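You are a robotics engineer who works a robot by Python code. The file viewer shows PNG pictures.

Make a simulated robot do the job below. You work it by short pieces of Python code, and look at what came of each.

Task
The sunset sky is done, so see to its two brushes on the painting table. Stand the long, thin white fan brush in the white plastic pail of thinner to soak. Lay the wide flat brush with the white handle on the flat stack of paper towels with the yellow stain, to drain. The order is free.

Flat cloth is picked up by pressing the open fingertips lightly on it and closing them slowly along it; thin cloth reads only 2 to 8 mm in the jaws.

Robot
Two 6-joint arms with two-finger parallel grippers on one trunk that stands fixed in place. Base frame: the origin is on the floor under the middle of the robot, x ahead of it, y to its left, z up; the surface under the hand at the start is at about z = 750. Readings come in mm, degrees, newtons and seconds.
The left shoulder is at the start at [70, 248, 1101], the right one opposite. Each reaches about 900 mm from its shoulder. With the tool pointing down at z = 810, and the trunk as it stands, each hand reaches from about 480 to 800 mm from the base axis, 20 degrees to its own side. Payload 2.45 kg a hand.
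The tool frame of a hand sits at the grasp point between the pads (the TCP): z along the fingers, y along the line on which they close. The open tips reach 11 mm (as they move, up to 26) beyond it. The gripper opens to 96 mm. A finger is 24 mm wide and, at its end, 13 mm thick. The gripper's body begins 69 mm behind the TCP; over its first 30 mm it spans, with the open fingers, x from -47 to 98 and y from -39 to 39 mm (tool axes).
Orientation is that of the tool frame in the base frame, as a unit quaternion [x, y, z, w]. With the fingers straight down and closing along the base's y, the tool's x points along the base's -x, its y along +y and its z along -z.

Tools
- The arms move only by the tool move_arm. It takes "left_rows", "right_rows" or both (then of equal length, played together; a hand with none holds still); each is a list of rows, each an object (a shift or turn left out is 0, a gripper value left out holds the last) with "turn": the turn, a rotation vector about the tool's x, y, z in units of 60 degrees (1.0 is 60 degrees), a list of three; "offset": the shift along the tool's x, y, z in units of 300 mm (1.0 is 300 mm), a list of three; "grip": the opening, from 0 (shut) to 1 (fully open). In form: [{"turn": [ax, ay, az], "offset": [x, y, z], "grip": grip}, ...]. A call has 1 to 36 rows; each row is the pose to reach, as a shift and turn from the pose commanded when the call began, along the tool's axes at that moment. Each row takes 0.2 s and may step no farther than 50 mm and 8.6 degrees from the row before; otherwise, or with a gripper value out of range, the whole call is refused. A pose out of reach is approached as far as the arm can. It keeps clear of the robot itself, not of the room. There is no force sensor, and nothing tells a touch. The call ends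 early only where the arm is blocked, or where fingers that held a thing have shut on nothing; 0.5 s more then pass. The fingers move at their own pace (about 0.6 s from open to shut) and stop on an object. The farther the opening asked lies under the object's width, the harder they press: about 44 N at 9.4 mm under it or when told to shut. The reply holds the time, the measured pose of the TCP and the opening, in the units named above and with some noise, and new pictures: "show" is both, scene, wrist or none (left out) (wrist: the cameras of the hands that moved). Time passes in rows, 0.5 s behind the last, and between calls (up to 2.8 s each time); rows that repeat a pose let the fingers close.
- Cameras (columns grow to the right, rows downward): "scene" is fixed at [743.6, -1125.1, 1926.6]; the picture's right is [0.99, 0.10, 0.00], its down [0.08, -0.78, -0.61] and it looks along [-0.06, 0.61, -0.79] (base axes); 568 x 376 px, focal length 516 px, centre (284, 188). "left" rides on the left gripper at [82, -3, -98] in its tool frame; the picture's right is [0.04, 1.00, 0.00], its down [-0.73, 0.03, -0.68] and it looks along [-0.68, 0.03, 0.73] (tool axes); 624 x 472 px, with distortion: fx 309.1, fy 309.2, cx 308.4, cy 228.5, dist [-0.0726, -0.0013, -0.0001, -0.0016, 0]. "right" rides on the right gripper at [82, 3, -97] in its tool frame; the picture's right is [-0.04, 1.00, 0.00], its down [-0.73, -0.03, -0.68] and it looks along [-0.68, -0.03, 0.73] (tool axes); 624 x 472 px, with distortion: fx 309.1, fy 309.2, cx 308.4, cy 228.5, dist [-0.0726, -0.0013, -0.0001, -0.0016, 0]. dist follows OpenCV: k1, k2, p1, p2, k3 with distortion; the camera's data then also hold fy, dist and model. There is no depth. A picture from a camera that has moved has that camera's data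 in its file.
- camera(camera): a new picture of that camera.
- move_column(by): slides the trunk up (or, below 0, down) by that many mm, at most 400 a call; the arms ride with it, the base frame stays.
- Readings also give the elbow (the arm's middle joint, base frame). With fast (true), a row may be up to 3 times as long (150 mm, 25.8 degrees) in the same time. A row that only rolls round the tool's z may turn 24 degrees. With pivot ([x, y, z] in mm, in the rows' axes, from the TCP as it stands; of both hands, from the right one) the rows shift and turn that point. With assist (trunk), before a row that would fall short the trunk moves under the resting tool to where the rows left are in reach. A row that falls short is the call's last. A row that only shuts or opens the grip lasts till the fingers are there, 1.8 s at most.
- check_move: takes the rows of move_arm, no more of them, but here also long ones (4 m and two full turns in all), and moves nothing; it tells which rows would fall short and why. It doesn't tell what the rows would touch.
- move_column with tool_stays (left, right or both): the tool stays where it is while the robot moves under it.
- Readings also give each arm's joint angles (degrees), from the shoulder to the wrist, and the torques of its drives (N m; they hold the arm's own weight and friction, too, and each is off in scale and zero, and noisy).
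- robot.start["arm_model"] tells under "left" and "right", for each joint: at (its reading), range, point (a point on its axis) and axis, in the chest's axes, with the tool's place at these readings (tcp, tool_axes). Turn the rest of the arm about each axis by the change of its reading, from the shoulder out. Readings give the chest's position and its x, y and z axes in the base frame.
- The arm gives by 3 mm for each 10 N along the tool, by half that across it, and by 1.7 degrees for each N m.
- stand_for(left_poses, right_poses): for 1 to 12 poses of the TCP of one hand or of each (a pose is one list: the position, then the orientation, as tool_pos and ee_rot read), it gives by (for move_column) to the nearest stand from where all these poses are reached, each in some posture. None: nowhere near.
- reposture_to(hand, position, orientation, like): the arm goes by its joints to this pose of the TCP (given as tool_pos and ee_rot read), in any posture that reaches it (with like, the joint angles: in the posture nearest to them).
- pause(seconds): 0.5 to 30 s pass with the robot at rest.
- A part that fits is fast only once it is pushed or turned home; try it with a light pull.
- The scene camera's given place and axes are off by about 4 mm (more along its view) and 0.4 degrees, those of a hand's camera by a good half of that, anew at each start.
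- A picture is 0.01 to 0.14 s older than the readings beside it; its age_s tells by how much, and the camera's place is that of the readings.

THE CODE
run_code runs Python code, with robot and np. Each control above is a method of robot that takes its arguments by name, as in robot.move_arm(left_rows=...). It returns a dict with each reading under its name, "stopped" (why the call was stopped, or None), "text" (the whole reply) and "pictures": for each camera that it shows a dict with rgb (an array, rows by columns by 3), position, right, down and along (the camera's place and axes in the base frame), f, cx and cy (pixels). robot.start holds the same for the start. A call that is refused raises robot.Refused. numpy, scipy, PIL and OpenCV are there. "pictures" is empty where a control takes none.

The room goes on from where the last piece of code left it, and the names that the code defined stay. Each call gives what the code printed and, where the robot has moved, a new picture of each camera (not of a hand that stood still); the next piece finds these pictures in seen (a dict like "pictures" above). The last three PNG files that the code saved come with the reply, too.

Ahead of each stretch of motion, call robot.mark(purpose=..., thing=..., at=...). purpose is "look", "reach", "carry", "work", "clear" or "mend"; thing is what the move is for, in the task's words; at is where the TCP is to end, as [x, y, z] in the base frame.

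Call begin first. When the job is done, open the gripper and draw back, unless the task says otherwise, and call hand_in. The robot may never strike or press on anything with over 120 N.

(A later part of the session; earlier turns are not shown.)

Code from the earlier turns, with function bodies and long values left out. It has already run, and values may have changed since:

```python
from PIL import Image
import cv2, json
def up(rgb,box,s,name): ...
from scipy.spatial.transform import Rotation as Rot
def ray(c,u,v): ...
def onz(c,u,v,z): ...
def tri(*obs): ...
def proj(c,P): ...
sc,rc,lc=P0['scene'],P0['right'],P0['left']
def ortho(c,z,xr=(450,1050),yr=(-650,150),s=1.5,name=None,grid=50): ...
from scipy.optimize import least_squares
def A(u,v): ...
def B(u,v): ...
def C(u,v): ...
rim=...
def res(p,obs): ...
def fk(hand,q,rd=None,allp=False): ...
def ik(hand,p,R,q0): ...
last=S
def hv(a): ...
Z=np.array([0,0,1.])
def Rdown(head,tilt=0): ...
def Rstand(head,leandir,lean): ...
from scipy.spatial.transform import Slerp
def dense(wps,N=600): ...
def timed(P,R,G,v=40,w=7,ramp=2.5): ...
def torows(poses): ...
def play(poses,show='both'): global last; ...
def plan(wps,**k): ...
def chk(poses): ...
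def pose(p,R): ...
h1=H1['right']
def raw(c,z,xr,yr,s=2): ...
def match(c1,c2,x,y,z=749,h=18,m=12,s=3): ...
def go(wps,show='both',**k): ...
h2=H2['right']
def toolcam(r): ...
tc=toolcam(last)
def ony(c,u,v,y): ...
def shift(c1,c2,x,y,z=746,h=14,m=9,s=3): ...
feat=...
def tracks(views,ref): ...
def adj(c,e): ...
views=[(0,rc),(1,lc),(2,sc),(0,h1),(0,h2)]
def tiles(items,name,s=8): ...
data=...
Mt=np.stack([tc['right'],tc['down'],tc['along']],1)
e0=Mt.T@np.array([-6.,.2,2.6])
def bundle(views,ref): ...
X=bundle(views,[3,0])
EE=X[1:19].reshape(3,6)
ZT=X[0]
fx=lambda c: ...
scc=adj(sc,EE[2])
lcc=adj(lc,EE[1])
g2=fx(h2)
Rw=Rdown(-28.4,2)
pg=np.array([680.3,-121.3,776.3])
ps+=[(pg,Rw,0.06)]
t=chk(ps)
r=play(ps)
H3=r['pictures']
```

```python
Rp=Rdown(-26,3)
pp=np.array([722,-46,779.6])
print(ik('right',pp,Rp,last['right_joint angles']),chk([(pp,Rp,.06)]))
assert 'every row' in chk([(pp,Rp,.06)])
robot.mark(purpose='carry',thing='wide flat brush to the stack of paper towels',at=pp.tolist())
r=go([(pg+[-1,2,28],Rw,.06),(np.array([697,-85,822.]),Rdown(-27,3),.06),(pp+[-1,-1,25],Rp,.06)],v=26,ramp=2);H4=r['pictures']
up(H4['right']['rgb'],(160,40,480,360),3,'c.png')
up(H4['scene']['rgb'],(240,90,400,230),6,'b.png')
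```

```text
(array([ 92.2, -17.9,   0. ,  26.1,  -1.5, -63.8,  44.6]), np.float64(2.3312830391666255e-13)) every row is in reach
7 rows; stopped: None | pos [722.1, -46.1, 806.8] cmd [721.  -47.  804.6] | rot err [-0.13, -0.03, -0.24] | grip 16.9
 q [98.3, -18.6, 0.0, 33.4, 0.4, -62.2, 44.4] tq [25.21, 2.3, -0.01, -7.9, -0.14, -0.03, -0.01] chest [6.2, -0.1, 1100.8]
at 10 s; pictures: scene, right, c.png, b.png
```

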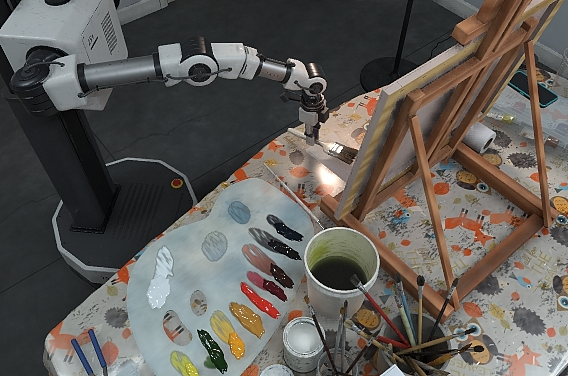

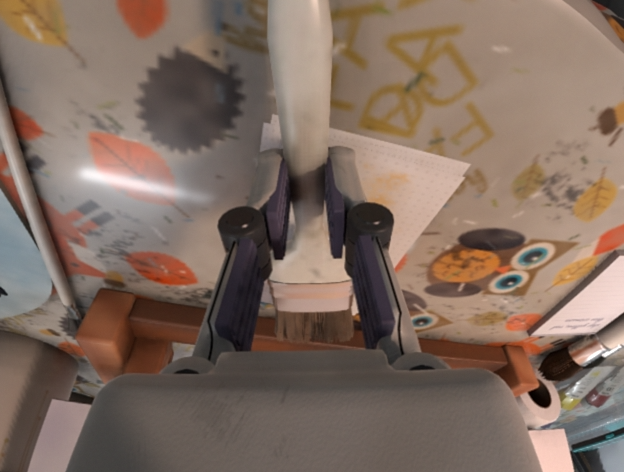

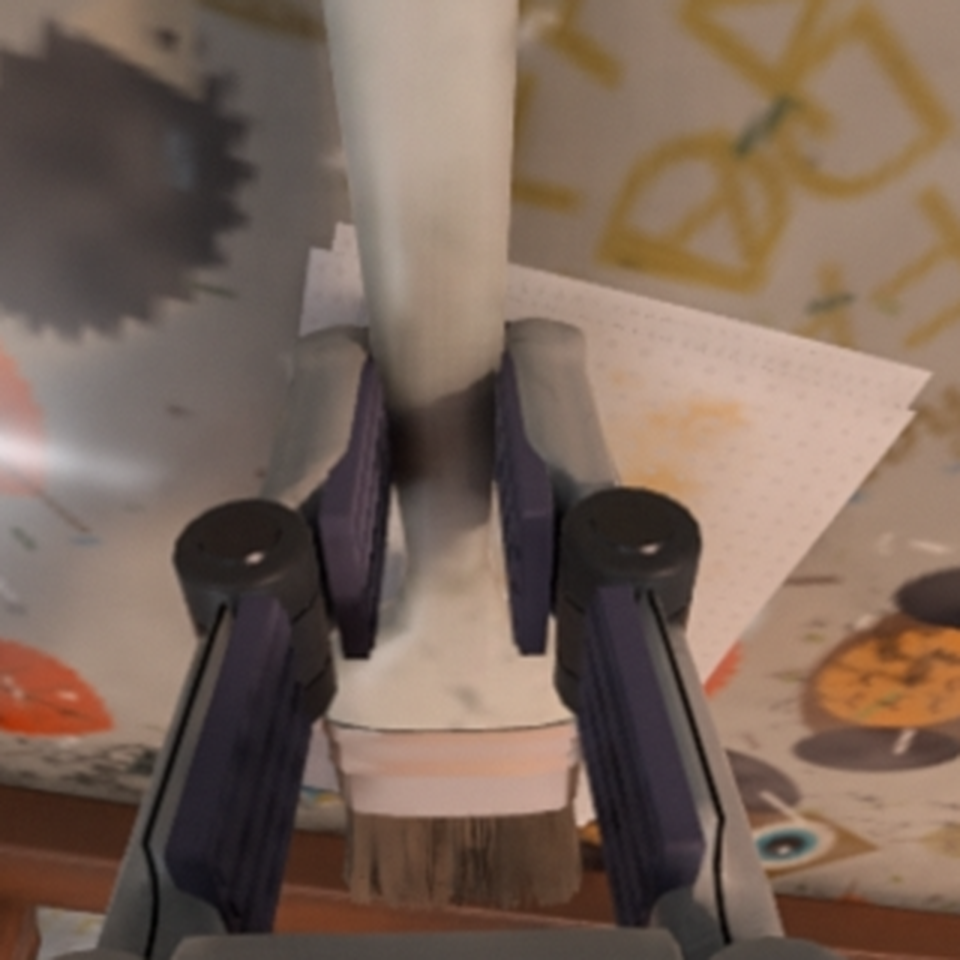

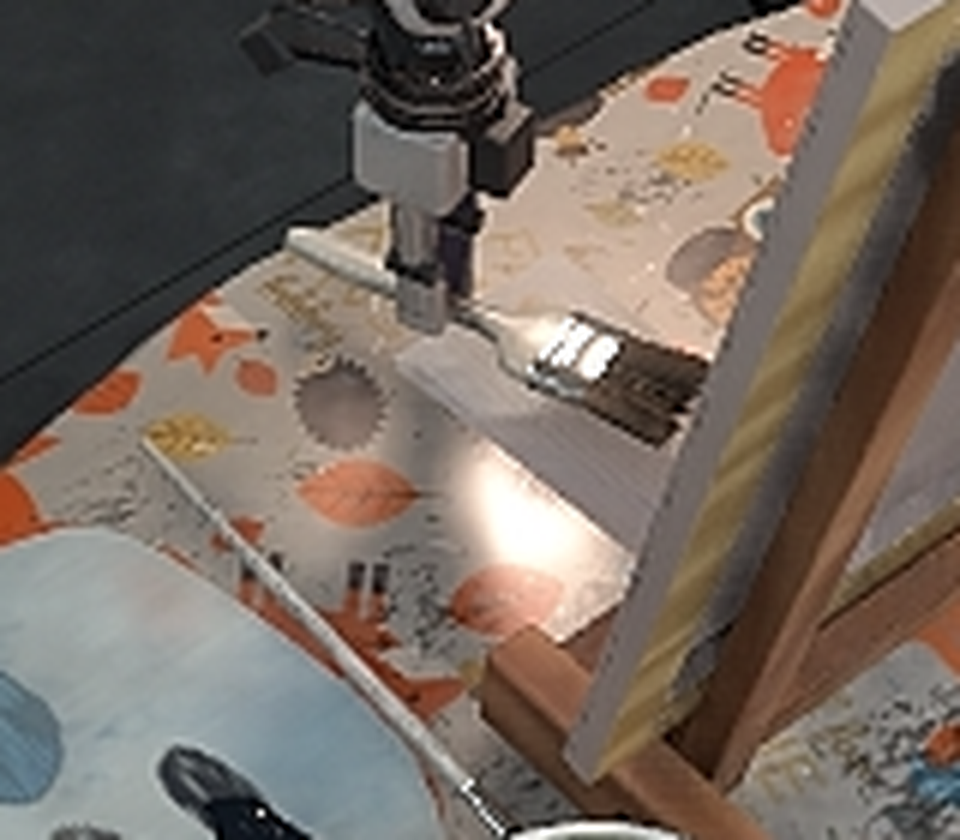

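```python
pp=np.array([723,-45.5,778.]);Rp=Rdown(-26.5,2.4)
robot.mark(purpose='carry',thing='wide flat brush to the stack of paper towels',at=pp.tolist())
r=go([(pp,Rp,.06)],v=12,ramp=2);H5=r['pictures']
up(H5['right']['rgb'],(160,40,480,360),3,'c.png')
def strip(c,z,o=np.array([577.,-126,0]),a=-47.6,L=(-20,350),W=25,s=4):
    us=np.arange(L[0],L[1],1/s);vs=np.arange(W,-W,-1/s);U,V=np.meshgrid(us,vs)
    P=o+U.ravel()[:,None]*hv(a)+V.ravel()[:,None]*hv(a+90)+Z*z;uv=proj(c,P).astype(np.float32)
    im=np.ascontiguousarray(cv2.remap(c['rgb'],uv[:,0].reshape(U.shape),uv[:,1].reshape(U.shape),cv2.INTER_CUBIC))
    for u in range(0,L[1],20):
        x=int((u-L[0])*s);cv2.line(im,(x-3,W*s),(x+3,W*s),(0,255,0),1);cv2.line(im,(x,0),(x,8),(0,255,0),1);cv2.putText(im,str(u),(x+2,12),0,.4,(0,255,0),1)
    return im
Image.fromarray(np.concatenate([strip(c,753.5) for c in (fx(rc),scc,lcc,fx(h1),fx(h2),fx(H3['right']),fx(H4['right']))])).save('a.png')
```

```text
4 rows; stopped: None | pos [723.8, -45.4, 777.9] cmd [723.  -45.5 778. ] | rot err [0.1, 0.02, -0.21] | grip 16.9
 q [92.7, -18.0, 0.0, 26.6, -0.9, -64.1, 45.1] tq [25.58, 0.71, 0.08, -7.38, -0.04, -0.08, 0.03] chest [6.1, -0.1, 1100.8]
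at 11 s; pictures: scene, right, c.png, a.png
```

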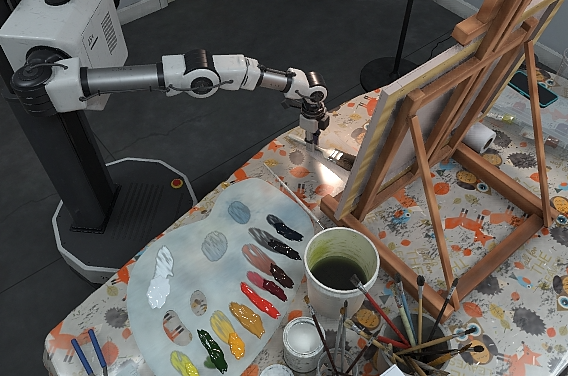

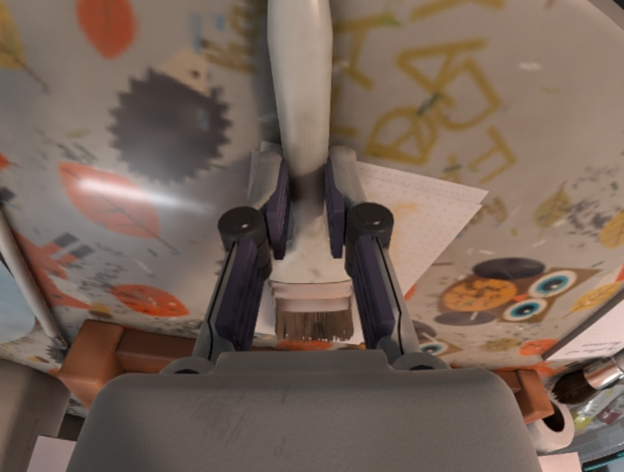

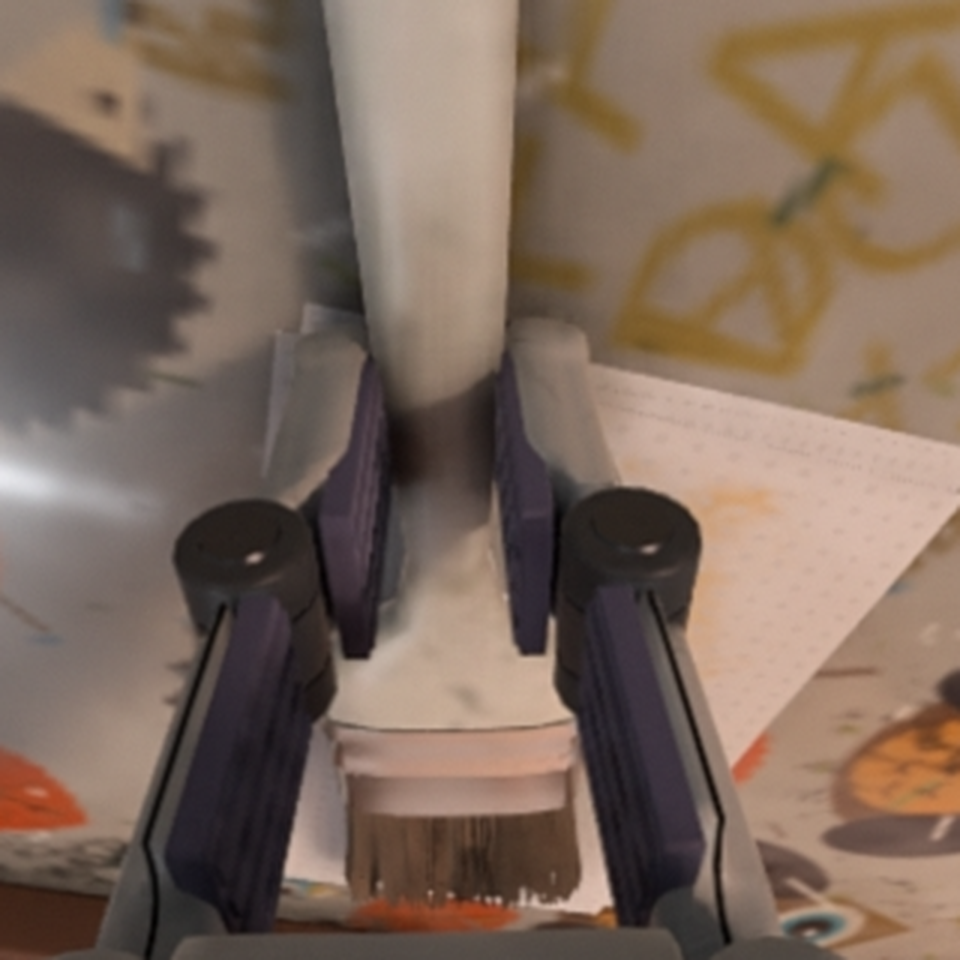

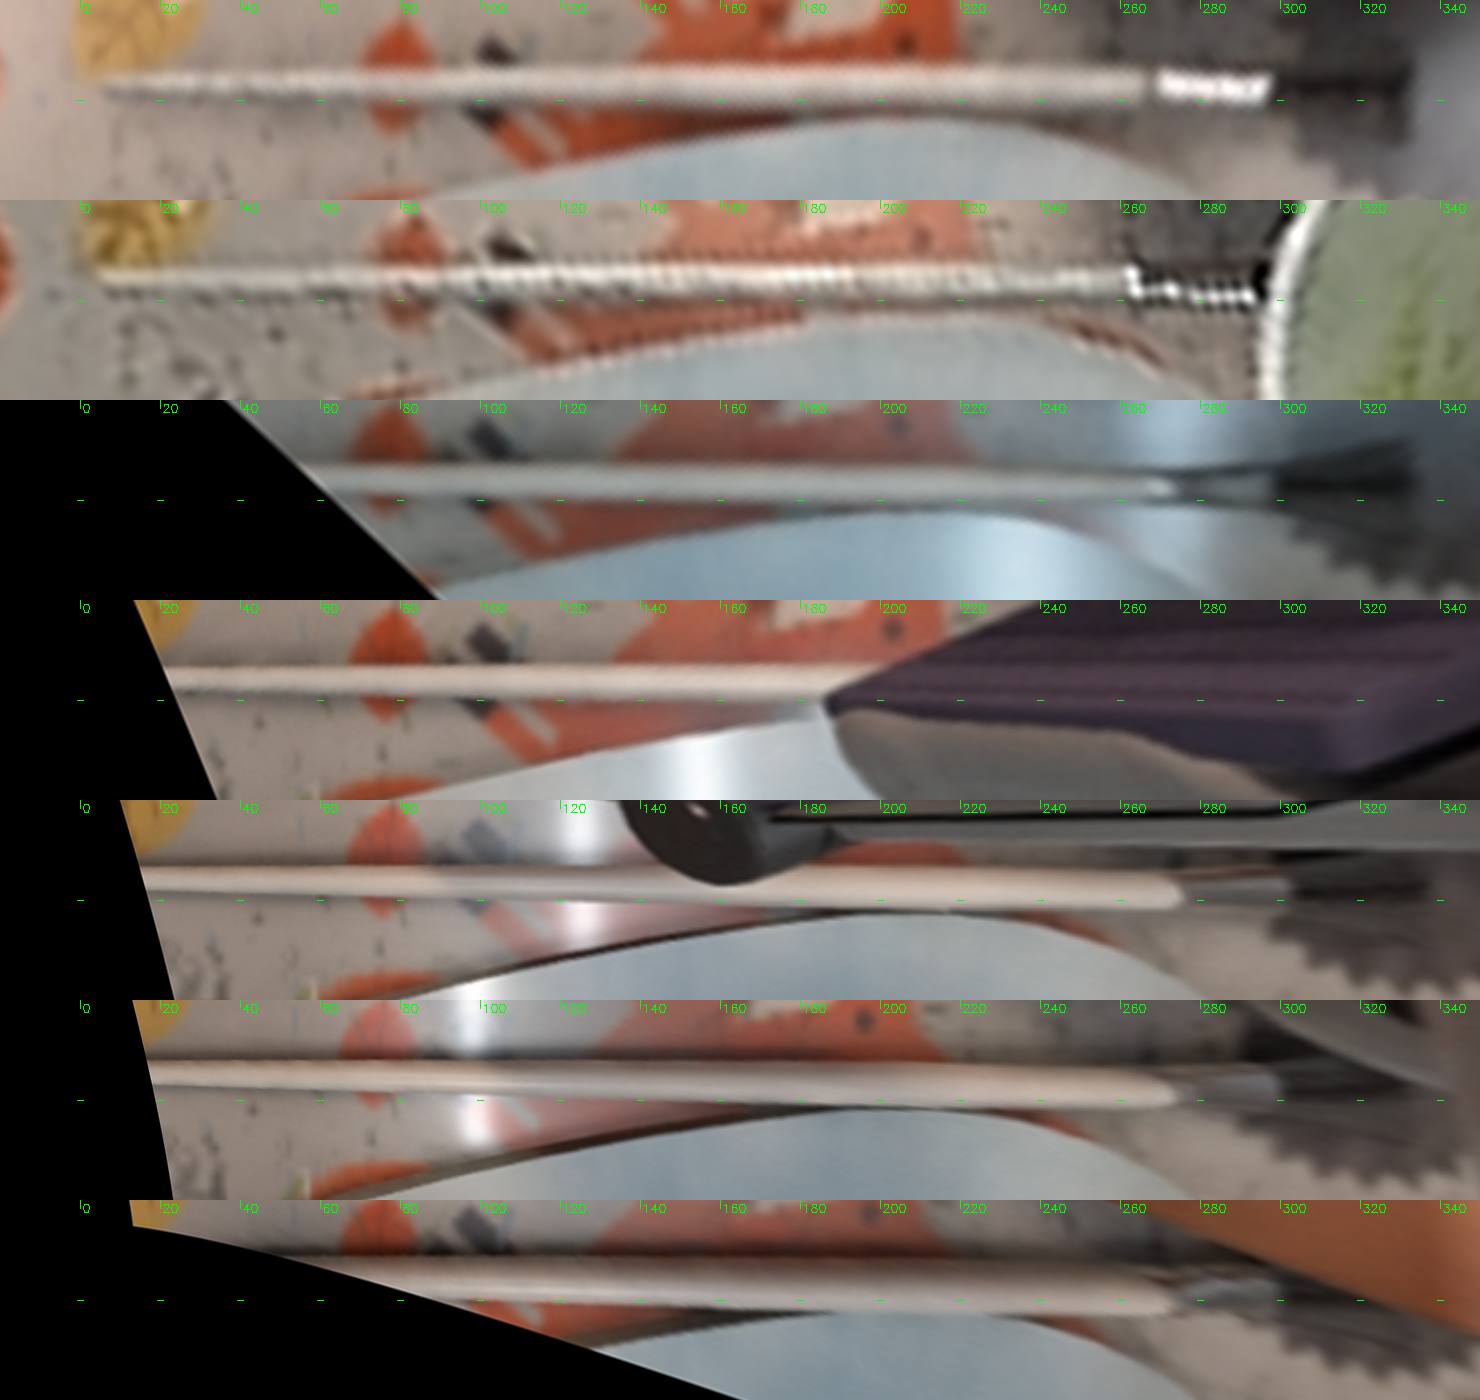

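```python
Rf=Rdown(-47.9,0)
gf=np.array([633.3,-180.2,775.5])
robot.mark(purpose='clear',thing='wide flat brush on the paper towels',at=(pp+[-3,-2,40]).tolist())
ps=[(pp,Rp,.42),(pp+[0,0,8],Rp,.42),(pp+[-1,0,24],Rp,.42),(pp+[-3,-2,40],Rp,.42)]
t=chk(ps+[(np.array([680,-115,835.]),Rdown(-37,1),.33),(gf+[0,0,30],Rf,.23),(gf,Rf,.23)]);print(t);assert 'every row' in t
r=play(ps);H6=r['pictures']
robot.mark(purpose='reach',thing='long, thin white fan brush',at=gf.tolist())
r=go([(np.array([678,-115,832.]),Rdown(-37,1),.33),(gf+[0,0,28],Rf,.23)],v=34,w=6,ramp=2);H7=r['pictures'];r7=r
Image.fromarray(H6['right']['rgb']).save('b.png')
Image.fromarray(strip(fx(H7['right']),753.5,W=40)).save('a.png')
up(H7['right']['rgb'],(160,40,480,360),3,'c.png')
```

```text
every row is in reach
4 rows; stopped: None | pos [719.9, -48.5, 818.8] cmd [720.  -47.5 818. ] | rot err [0.02, 0.16, -0.21] | grip 40.7
 q [100.4, -18.3, 0.0, 35.3, 1.8, -62.7, 44.1] tq [25.0, 2.43, 0.39, -7.15, -0.12, -0.13, 0.07] chest [6.0, -0.1, 1100.8]
7 rows; stopped: None | pos [633.1, -178.9, 805.1] cmd [ 633.3 -180.2  803.5] | rot err [0.2, 0.16, -0.15] | grip 23.1
 q [117.2, -8.5, 0.0, 79.5, 6.7, -37.5, 50.2] tq [22.63, 1.61, -0.08, -4.75, -0.06, -0.05, 0.07] chest [5.8, -0.6, 1100.8]
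at 16 s; pictures: scene, right, b.png, a.png, c.png
```

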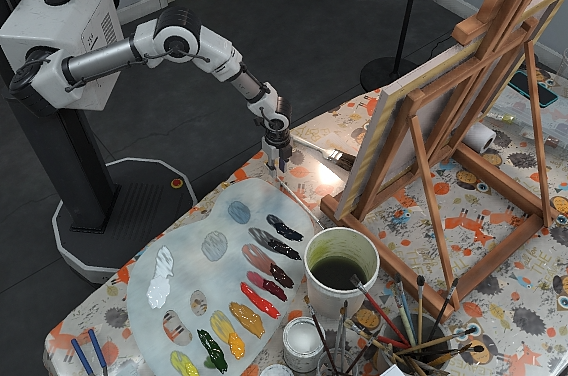

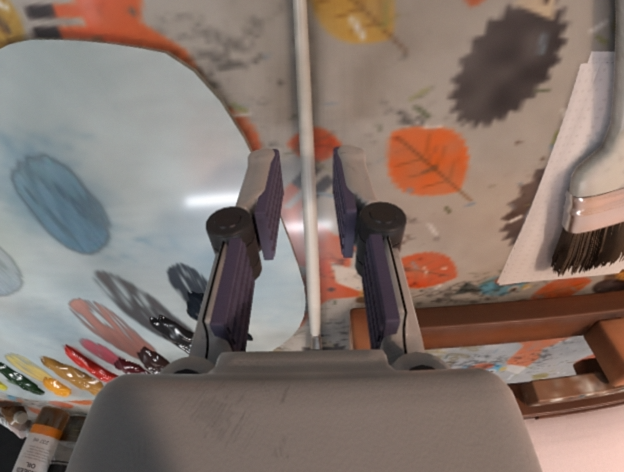

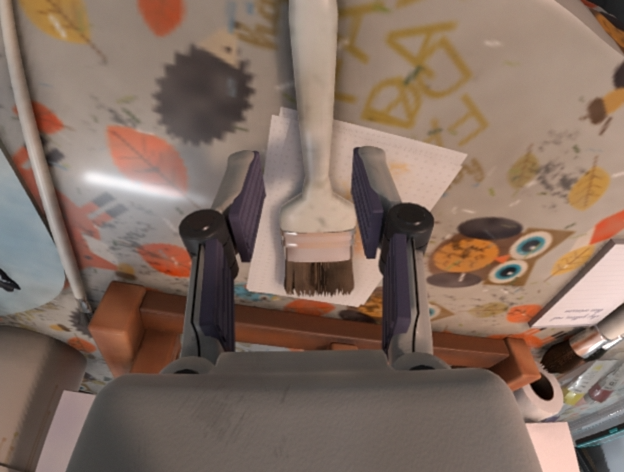

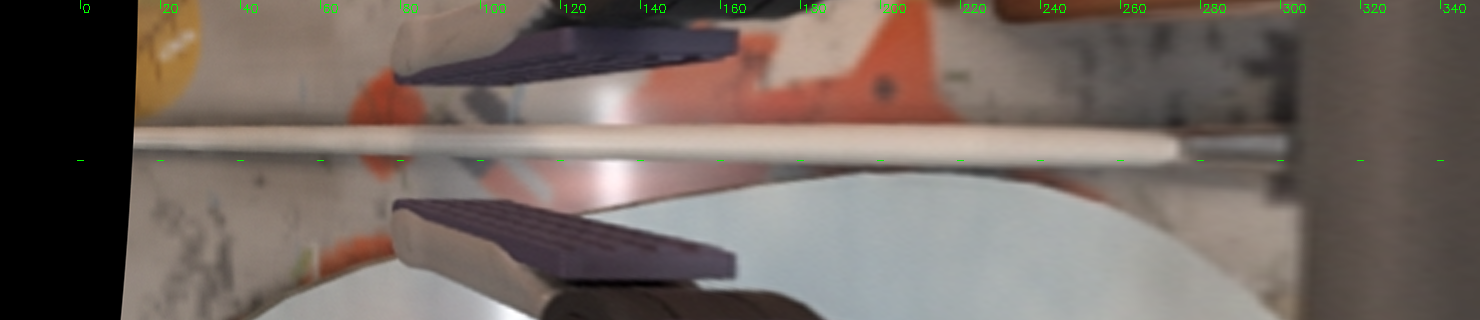

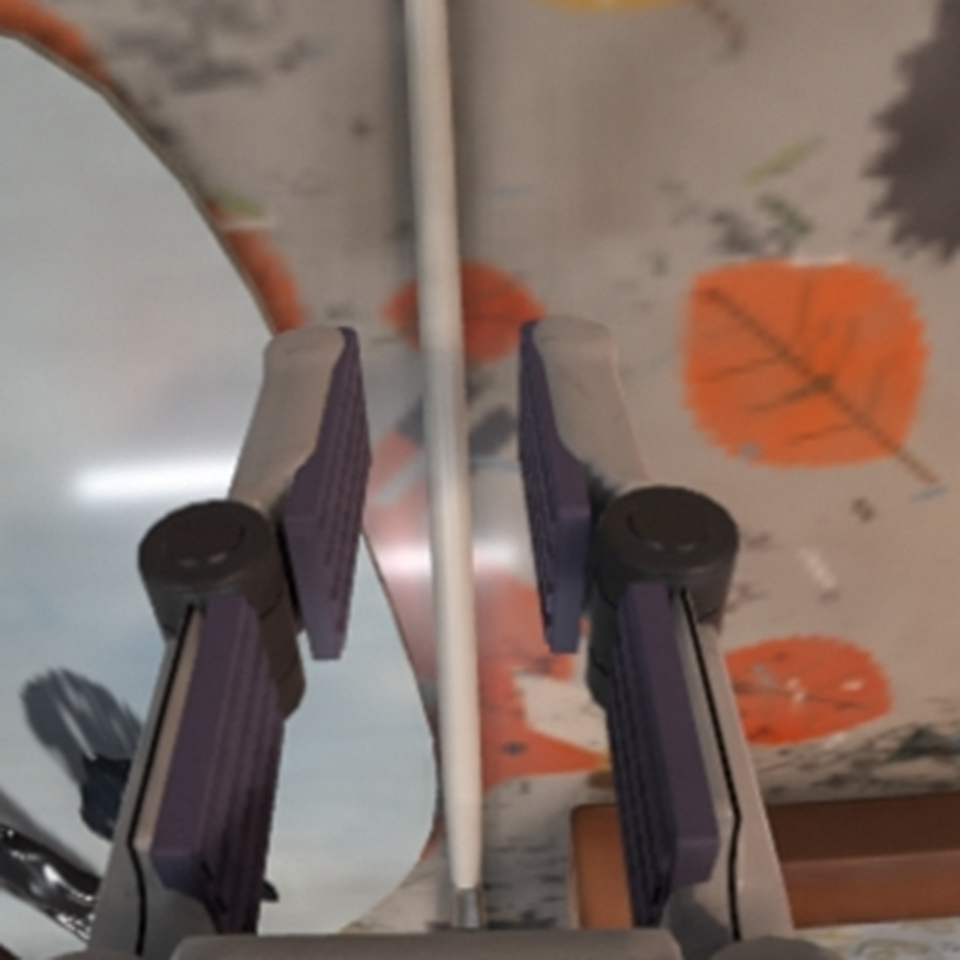

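```python
feat+=[(633,-178),(655,-200),(622,-75)]
views=[(0,rc),(1,lc),(2,sc),(0,h1),(0,h2),(0,H3['right']),(0,H4['right']),(0,H6['right']),(0,H7['right'])]
X2=bundle(views,[3,0])
for x,y in [(675,-75),(685,-148),(625,-78),(615,-122),(665,-130)]:
    print([match(fx(H7['right']),fx(b),x,y,z=749,h=h,m=6) for b,h in [(H4['right'],22),(H6['right'],22),(H5['right'],22)]])
for w,a,b in [(23.1,(358,333),(520,327)),(23.1,(372,462),(518,455))]:
    t7=adj(toolcam(r7),EE[0]);o,d1=ray(t7,160+a[0]/3-.5,40+a[1]/3-.5);_,d2=ray(t7,160+b[0]/3-.5,40+b[1]/3-.5)
    x=11.7 if a[1]<400 else -11.7
    print(o+d1*(x-o[0])/d1[0],o+d2*(x-o[0])/d2[0])
```

```text
z 748.9548048594546 +- 0.8067210153955577 cams [[0.27, 2.83, 6.16, -0.08, 0.04, -0.01], [-1.0, 0.17, 1.94, -0.13, -0.05, -0.15], [1.42, -0.67, 5.87, -0.02, 0.22, -0.04]] rms 0.7310720325184985
[(array([676.7, -72.6, 743.2]), np.float64(1.7), 0.25), (array([672.2, -72.9, 747.7]), np.float64(3.7), 0.26), (array([673.7, -73.4, 746.5]), np.float64(2.7), 0.2)]
[(array([ 683.4, -147.3,  749.7]), np.float64(1.0), 0.19), (array([ 682.2, -146.9,  751.3]), np.float64(1.2), 0.49), (array([ 687.4, -148.8,  750.8]), np.float64(3.1), 0.15)]
[(array([622. , -75.3, 747.1]), np.float64(4.1), 0.81), (array([622. , -75.2, 747. ]), np.float64(4.2), 0.79), (array([621.9, -75.3, 747.4]), np.float64(4.2), 0.58)]
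[(array([ 614.8, -121.3,  743.2]), np.float64(1.5), 0.74), (array([ 613.5, -121.5,  752.4]), np.float64(0.9), 0.86), (array([ 611.7, -119.9,  747.8]), np.float64(4.1), 0.26)]
[(array([ 664.1, -129.7,  749.6]), np.float64(0.6), 0.79), (array([ 663.6, -129.6,  750.6]), np.float64(0.5), 0.88), (array([ 662. , -128.5,  747.6]), np.float64(3.6), 0.15)]
[ 11.7 -11.9  24.9] [11.7 11.2 24.9]
[-11.7 -12.1  25.7] [-11.7  11.3  26.3]
at 16 s; pictures: none, as the robot has not moved
```

```python
gf=np.array([633.6,-180.4,774.8]);Rf=Rdown(-47.9,0)
robot.mark(purpose='reach',thing='long, thin white fan brush',at=gf.tolist())
ps=plan([(gf,Rf,.23)],v=12,ramp=2)+[(gf,Rf,0.)]
t=chk(ps);assert 'every row' in t
r=play(ps);H8=r['pictures'];r8=r
up(H8['right']['rgb'],(160,40,480,360),3,'c.png')
```

```text
5 rows; stopped: None | pos [633.8, -180.1, 775.7] cmd [ 633.6 -180.4  774.8] | rot err [0.2, 0.16, -0.15] | grip 7.1
 q [113.5, -8.2, 0.0, 77.8, 5.9, -35.5, 50.7] tq [22.35, 2.07, 0.24, -4.52, 0.09, -0.13, 0.01] chest [5.1, -0.4, 1100.1]
at 18 s; pictures: scene, right, c.png
```

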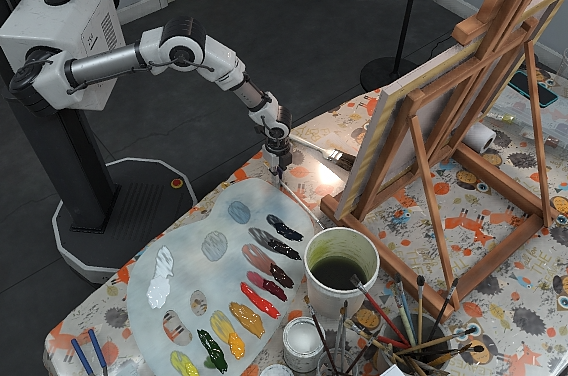

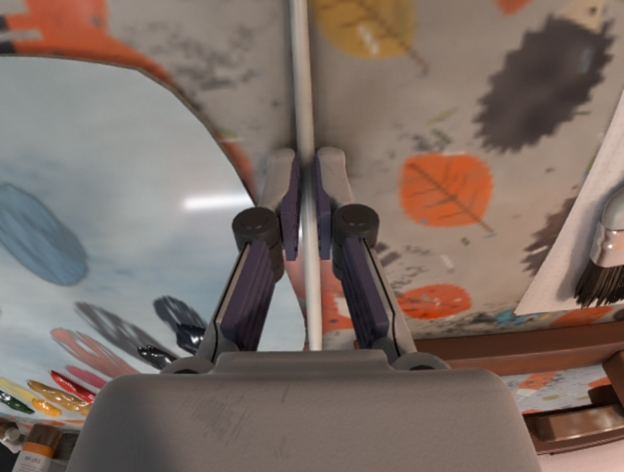

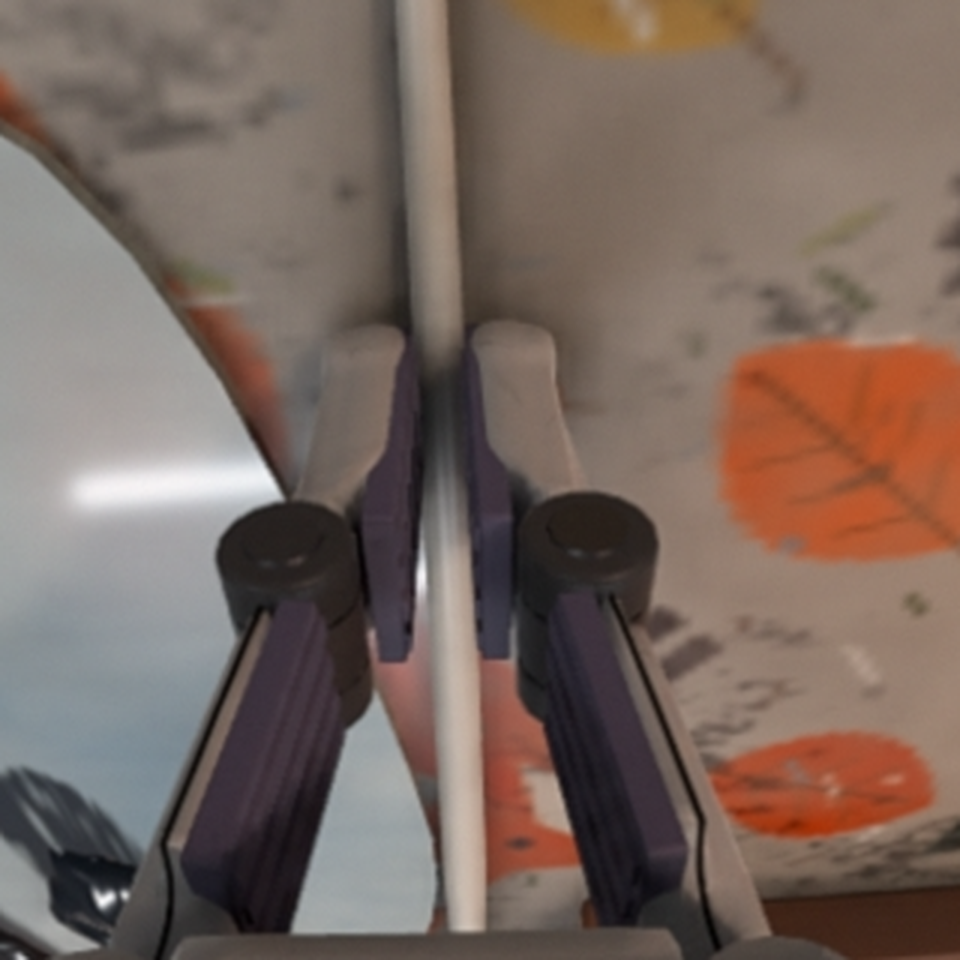

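```python
EE=X2[1:19].reshape(3,6);scc=adj(sc,EE[2]);lcc=adj(lc,EE[1]);rcc=fx(rc)
sw=lambda o:((scc if o[0] is sc else rcc if o[0] is rc else lcc),o[1],o[2])
r=least_squares(res,[810,-520,900,80],args=([sw(o) for o in rim],));pail=r.x;print('pail',pail,r.fun)
c0,e=tri((scc,220+572/5-.5,100+580/5-.5),(rcc,290+196/4-.5,40+668/4-.5),(lcc,50+105/4-.5,495/4-.5));print(c0,e)
o1,d1=ray(*sw(B(1115,268)));_,d2=ray(*sw(B(1087,835)));n=np.cross(d1,d2);o,d=ray(*sw(C(329,353)));c1=o+d*((o1-o)@n)/(d@n);print(c1)
cu=(c1-c0)/np.linalg.norm(c1-c0);ca=hv(45);cn=np.cross(ca,cu)
def boxd(P,o,ax,L):
    Q=(P-o)@np.array(ax).T;return np.linalg.norm(np.maximum(0,np.maximum(-Q,Q-np.array(L))),axis=1).min()
def paild(P):
    rr=np.linalg.norm(P[:,:2]-pail[:2],axis=1);zz=np.clip(P[:,2],750,pail[2]);rw=68+(pail[3]-68)*(zz-750)/(pail[2]-750)
    return np.hypot(rr-rw,P[:,2]-zz).min()
brush=np.array([[x,0,22] for x in np.linspace(-253,73,80)]+[[-253,11,22],[-253,-11,22]])
body=np.array([[x,y,z] for x in (-47,0,50,98) for y in (-39,0,39) for z in (-69,-100,-140)]+[[x,y,z] for x in (-12,12) for y in (-45,0,45) for z in (-40,0,26)])
def clear(ps,q=None):
    q=q if q is not None else last['right_joint angles']
    for p,R,g in ps:
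        Pb=p+brush@R.T;Ph=p+body@R.T;q,e=ik('right',p,R,q)
        print(p.round(),'tip',Pb[0].round(),'canvas %.0f/%.0f foot %.0f pail %.0f/%.0f'%(boxd(Pb,c0,[ca,cu,cn],[610,490,22]),boxd(Ph,c0,[ca,cu,cn],[610,490,22]),boxd(Pb,np.array([760,-274,749]),[hv(45),hv(-45),Z],[450,450,40]),paild(Pb),paild(Ph)),q.round(),round(e))
lean=25;ld=142
Rs=Rstand(45,ld,lean)
def tcp_for_tip(tip,R): return np.array(tip,float)-R@np.array([-253,0,22.])
tipF=np.r_[pail[:2],762]-hv(ld)*6
pF=tcp_for_tip(tipF,Rs);print(pF)
sl=Slerp([0,1],Rot.from_matrix([Rf,Rs]));Rm=lambda f:sl(f).as_matrix()
R1=Rdown(-55,0)
seg1=[(gf+[-2,0,25],Rdown(-48.5,0),0),(gf+[-14,-8,75],R1,0)]
sl=Slerp([0,1],Rot.from_matrix([R1,Rs]))
seg2=[(np.array([612,-245,985.]),Rm(.22),0),(np.array([628,-345,1125.]),Rm(.55),0),(np.array([672,-432,1183.]),Rm(.82),0),(pF+Z*190,Rs,0)]
clear(plan(seg1+seg2,v=36,w=6.5))
```

```text
pail [ 814.9 -528.1  920.9   81.4] [-0.7  1.3  1.2  0.3  0.6  1.9 -1.1 -0.3  0.4  0.6  0.1 -0.9 -1.8 -1.6
  0.5 -0.5]
[ 799.4 -347.9  825. ] [1.5 1.8 1.6]
[ 847.5 -399.5 1305.8]
[ 720.1 -481.8  990.3]
[ 633. -180.  786.] tip [ 802. -369.  764.] canvas 58/190 foot 27 pail 84/257 [114.  -8.   0.  77.   6. -37.  51.] 0
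[ 629. -181.  812.] tip [ 791. -375.  790.] canvas 35/194 foot 38 pail 78/260 [118.  -8.   0.  80.   6. -38.  52.] 0
[ 620. -187.  846.] tip [ 767. -393.  824.] canvas 44/198 foot 72 pail 66/262 [123.  -8.   0.  84.   7. -39.  56.] 0
[ 617. -197.  880.] tip [ 755. -407.  846.] canvas 62/195 foot 99 pail 59/255 [128.  -5.   0.  87.  11. -39.  52.] 0
[ 614. -209.  913.] tip [ 746. -421.  864.] canvas 79/190 foot 124 pail 50/247 [132.  -1.   0.  90.  15. -40.  48.] 0
[ 613. -224.  945.] tip [ 738. -436.  882.] canvas 96/185 foot 150 pail 40/241 [136.   4.   0.  91.  17. -41.  46.] 0
[ 612. -241.  977.] tip [ 731. -451.  899.] canvas 112/181 foot 177 pail 30/238 [139.   9.   0.  92.  19. -43.  44.] 0
[ 612. -257. 1007.] tip [ 725. -464.  912.] canvas 124/178 foot 196 pail 24/238 [142.  13.   0.  92.  20. -45.  43.] 0
[ 614. -274. 1035.] tip [ 720. -476.  924.] canvas 133/177 foot 213 pail 21/240 [145.  18.   0.  91.  22. -47.  43.] 0
[ 617. -293. 1064.] tip [ 718. -488.  936.] canvas 140/177 foot 230 pail 25/246 [147.  23.   0.  89.  23. -50.  43.] 0
[ 621. -314. 1091.] tip [ 717. -499.  947.] canvas 145/168 foot 244 pail 33/248 [148.  27.   0.  87.  25. -53.  44.] 0
[ 625. -334. 1114.] tip [ 718. -508.  955.] canvas 149/159 foot 254 pail 38/252 [149.  31.   0.  85.  27. -55.  44.] 0
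[ 630. -353. 1132.] tip [ 721. -515.  959.] canvas 152/151 foot 261 pail 40/254 [150.  34.   0.  82.  30. -57.  44.] 0
[ 638. -373. 1151.] tip [ 727. -522.  965.] canvas 152/142 foot 265 pail 41/257 [149.  37.   0.  79.  34. -59.  44.] 0
[ 648. -393. 1167.] tip [ 736. -527.  970.] canvas 149/134 foot 266 pail 44/260 [148.  39.   0.  75.  38. -61.  44.] 0
[ 660. -414. 1179.] tip [ 749. -532.  972.] canvas 145/127 foot 262 pail 46/259 [146.  40.   0.  71.  44. -64.  44.] 0
[ 673. -433. 1183.] tip [ 763. -534.  968.] canvas 141/123 foot 253 pail 47/249 [143.  42.   0.  68.  50. -66.  43.] 0
[ 687. -451. 1183.] tip [ 779. -534.  962.] canvas 136/122 foot 240 pail 52/236 [139.  42.   0.  64.  57. -68.  42.] 0
[ 704. -468. 1182.] tip [ 800. -533.  956.] canvas 130/123 foot 225 pail 67/222 [134.  42.   0.  59.  66. -71.  42.] 0
[ 716. -478. 1181.] tip [ 814. -532.  953.] canvas 126/124 foot 215 pail 78/213 [131.  42.   0.  56.  71. -72.  42.] 0
[ 720. -482. 1180.] tip [ 820. -532.  952.] canvas 125/124 foot 211 pail 75/209 [129.  41.   0.  55.  73. -73.  42.] 0
at 18 s; pictures: none, as the robot has not moved
```

```python
R1=Rdown(-52,0)
seg1=[(gf+[-2,0,25],Rdown(-48.5,0),0),(gf+[-18,-5,80],R1,0)]
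sl=Slerp([0,1],Rot.from_matrix([R1,Rs]))
seg2=[(np.array([600,-232,990.]),Rm(.22),0),(np.array([617,-332,1135.]),Rm(.54),0),(np.array([667,-425,1192.]),Rm(.82),0),(pF+Z*195,Rs,0)]
ps=plan(seg1+seg2,v=36,w=6.5);clear(ps[::2]);t=chk(ps+[(pF,Rs,0)]);print(t);assert 'every row' in t
robot.mark(purpose='carry',thing='fan brush to the white plastic pail of thinner',at=pF.tolist())
r=go(seg1,v=25,ramp=2.5);H9=r['pictures'];r9=r
def overlay(c,r,box,s,name,B=None):
    R=Rot.from_quat(r['right_ee_rot']).as_matrix();p=np.array(r['right_tool_pos'])
    B=np.array([[x,0,22] for x in (-253,-220,-188,-120,-60,0,40,73)]) if B is None else B
    x0,y0,x1,y1=box;im=np.array(Image.fromarray(c['rgb'][y0:y1,x0:x1]).resize(((x1-x0)*s,(y1-y0)*s),Image.LANCZOS))
    for u,v in proj(c,p+B@R.T): cv2.circle(im,(int((u+.5-x0)*s),int((v+.5-y0)*s)),3,(0,255,0),1)
    Image.fromarray(im).save(name)
overlay(adj(H9['scene'],EE[2]),r,(220,90,400,250),6,'a.png')
up(H9['right']['rgb'],(160,40,480,360),3,'c.png')
```

```text
[ 633. -180.  787.] tip [ 802. -369.  765.] canvas 57/190 foot 27 pail 84/257 [114.  -8.   0.  77.   6. -37.  51.] 0
[ 619. -184.  843.] tip [ 777. -381.  821.] canvas 29/204 foot 62 pail 74/264 [123.  -8.   0.  84.   7. -38.  53.] 0
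[ 607. -198.  909.] tip [ 751. -403.  864.] canvas 63/204 foot 116 pail 63/260 [132.  -3.   0.  91.  16. -39.  46.] 0
[ 600. -224.  973.] tip [ 731. -430.  900.] canvas 96/198 foot 166 pail 48/256 [140.   6.   0.  95.  20. -42.  42.] 0
[ 602. -254. 1032.] tip [ 719. -454.  928.] canvas 123/192 foot 205 pail 37/258 [146.  15.   0.  94.  22. -46.  41.] 0
[ 608. -291. 1089.] tip [ 714. -479.  955.] canvas 142/190 foot 241 pail 45/269 [150.  24.   0.  91.  24. -51.  43.] 0
[ 617. -331. 1134.] tip [ 715. -500.  971.] canvas 152/171 foot 264 pail 55/272 [152.  32.   0.  86.  28. -56.  44.] 0
[ 632. -370. 1167.] tip [ 725. -513.  979.] canvas 152/150 foot 271 pail 56/275 [151.  37.   0.  80.  34. -59.  44.] 0
[ 656. -409. 1189.] tip [ 748. -524.  982.] canvas 144/130 foot 266 pail 56/269 [148.  40.   0.  72.  44. -64.  44.] 0
[ 685. -447. 1192.] tip [ 779. -529.  970.] canvas 135/122 foot 244 pail 58/244 [140.  42.   0.  65.  57. -68.  42.] 0
[ 716. -478. 1187.] tip [ 815. -532.  959.] canvas 126/124 foot 219 pail 80/218 [131.  41.   0.  56.  71. -72.  43.] 0
every row is in reach
6 rows; stopped: None | pos [615.4, -183.8, 853.9] cmd [ 615.6 -185.4  854.8] | rot err [0.2, 0.41, -0.1] | grip 7.1
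 q [124.8, -8.6, 0.0, 85.9, 8.1, -39.0, 52.8] tq [22.22, 2.69, 0.26, -5.3, -0.15, -0.19, 0.07] chest [5.3, -0.5, 1100.1]
at 19 s; pictures: scene, right, a.png, c.png
```

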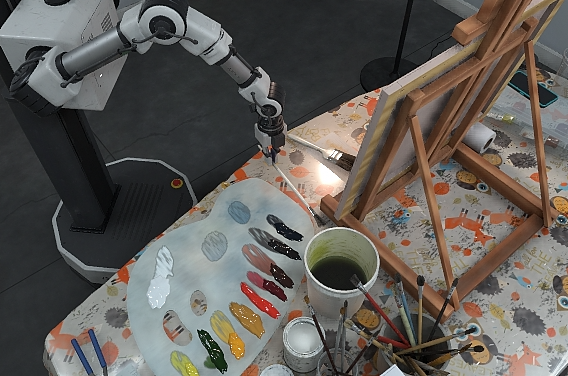

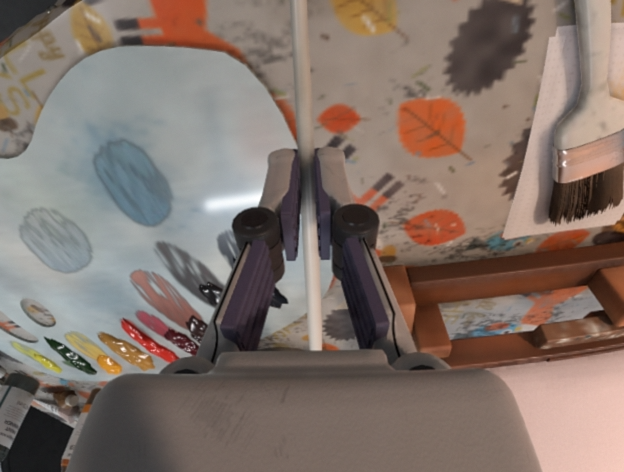

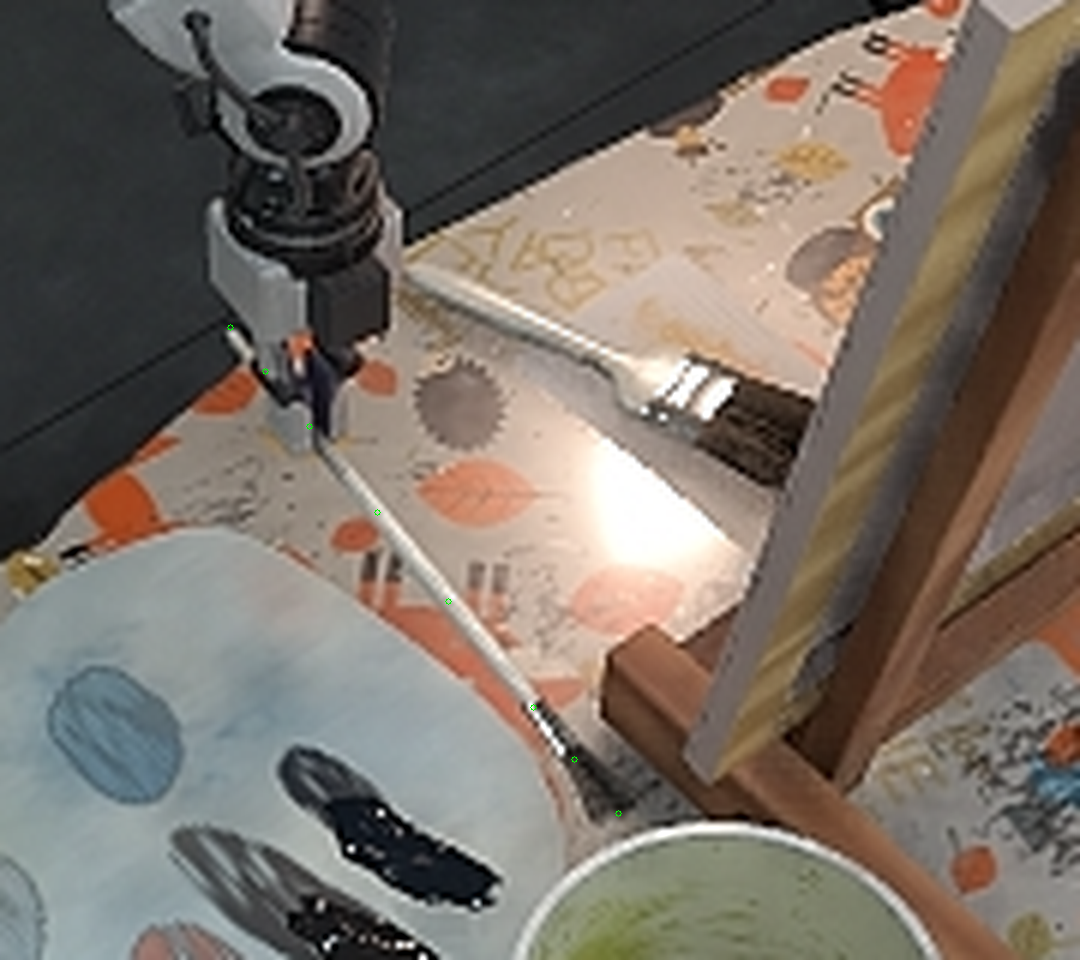

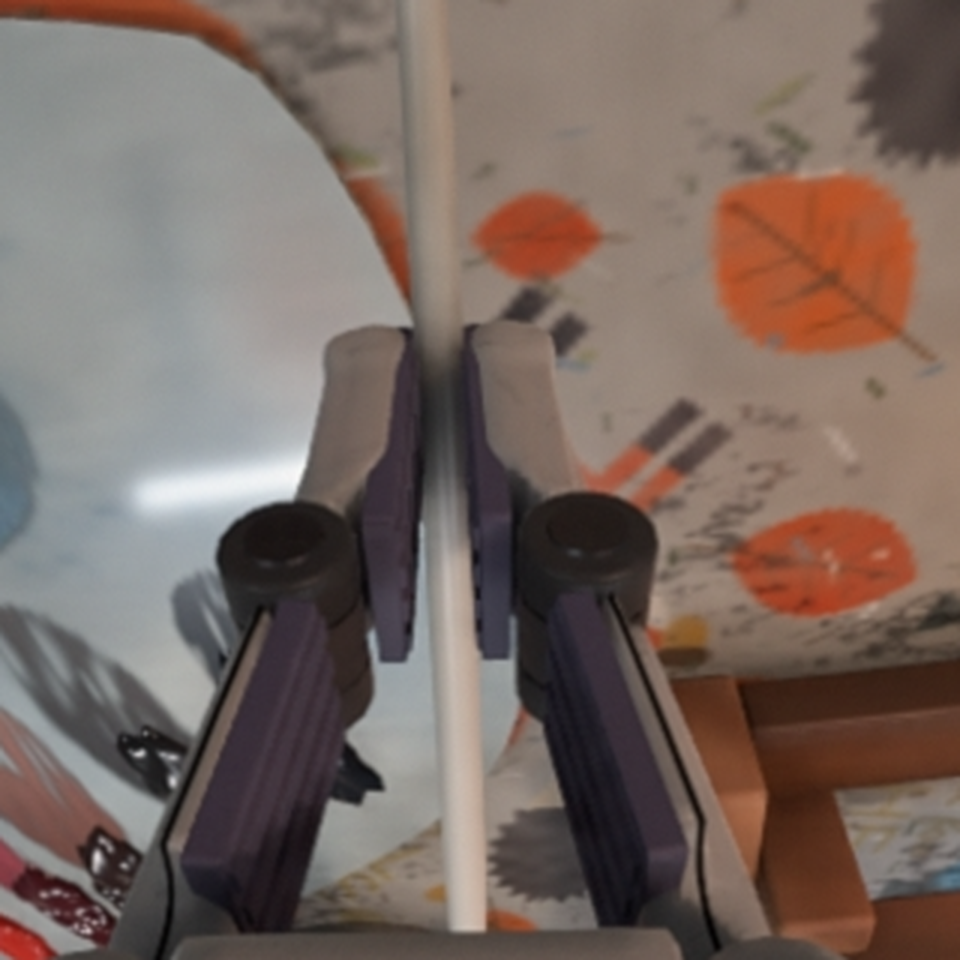

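```python
robot.mark(purpose='carry',thing='fan brush to the white plastic pail of thinner',at=pF.tolist())
r=go(seg2,v=36,w=6.5);H10=r['pictures'];r10=r
overlay(adj(H10['scene'],EE[2]),r,(220,110,420,330),5,'a.png')
def rimov(c,name,s=2):
    im=np.array(Image.fromarray(c['rgb']).resize((c['rgb'].shape[1]*s,c['rgb'].shape[0]*s),Image.LANCZOS))
    for u,v in proj(c,[np.r_[pail[:3]]+hv(a)*pail[3] for a in range(0,360,10)]+[c0+(c1-c0)*k for k in np.linspace(0,1,15)]):
        if abs(u)<3000 and abs(v)<3000: cv2.circle(im,(int((u+.5)*s),int((v+.5)*s)),2,(255,0,0),-1)
    Image.fromarray(im).save(name)
rimov(fx(H10['right']),'b.png')
Lp=robot.camera(camera='left')['pictures']['left']
overlay(adj(Lp,EE[1]),r,(0,0,320,280),3,'c.png')
```

```text
19 rows; stopped: None | pos [720.2, -481.1, 1186.8] cmd [ 720.1 -481.8 1185.3] | rot err [0.17, 0.08, -0.04] | grip 7.1
 q [131.8, 41.7, 0.0, 57.0, 72.2, -71.5, 42.1] tq [19.26, -10.04, -0.32, -6.06, 1.09, -0.7, 0.1] chest [5.2, -2.6, 1101.6]
at 24 s; pictures: scene, right, a.png, b.png, c.png
```

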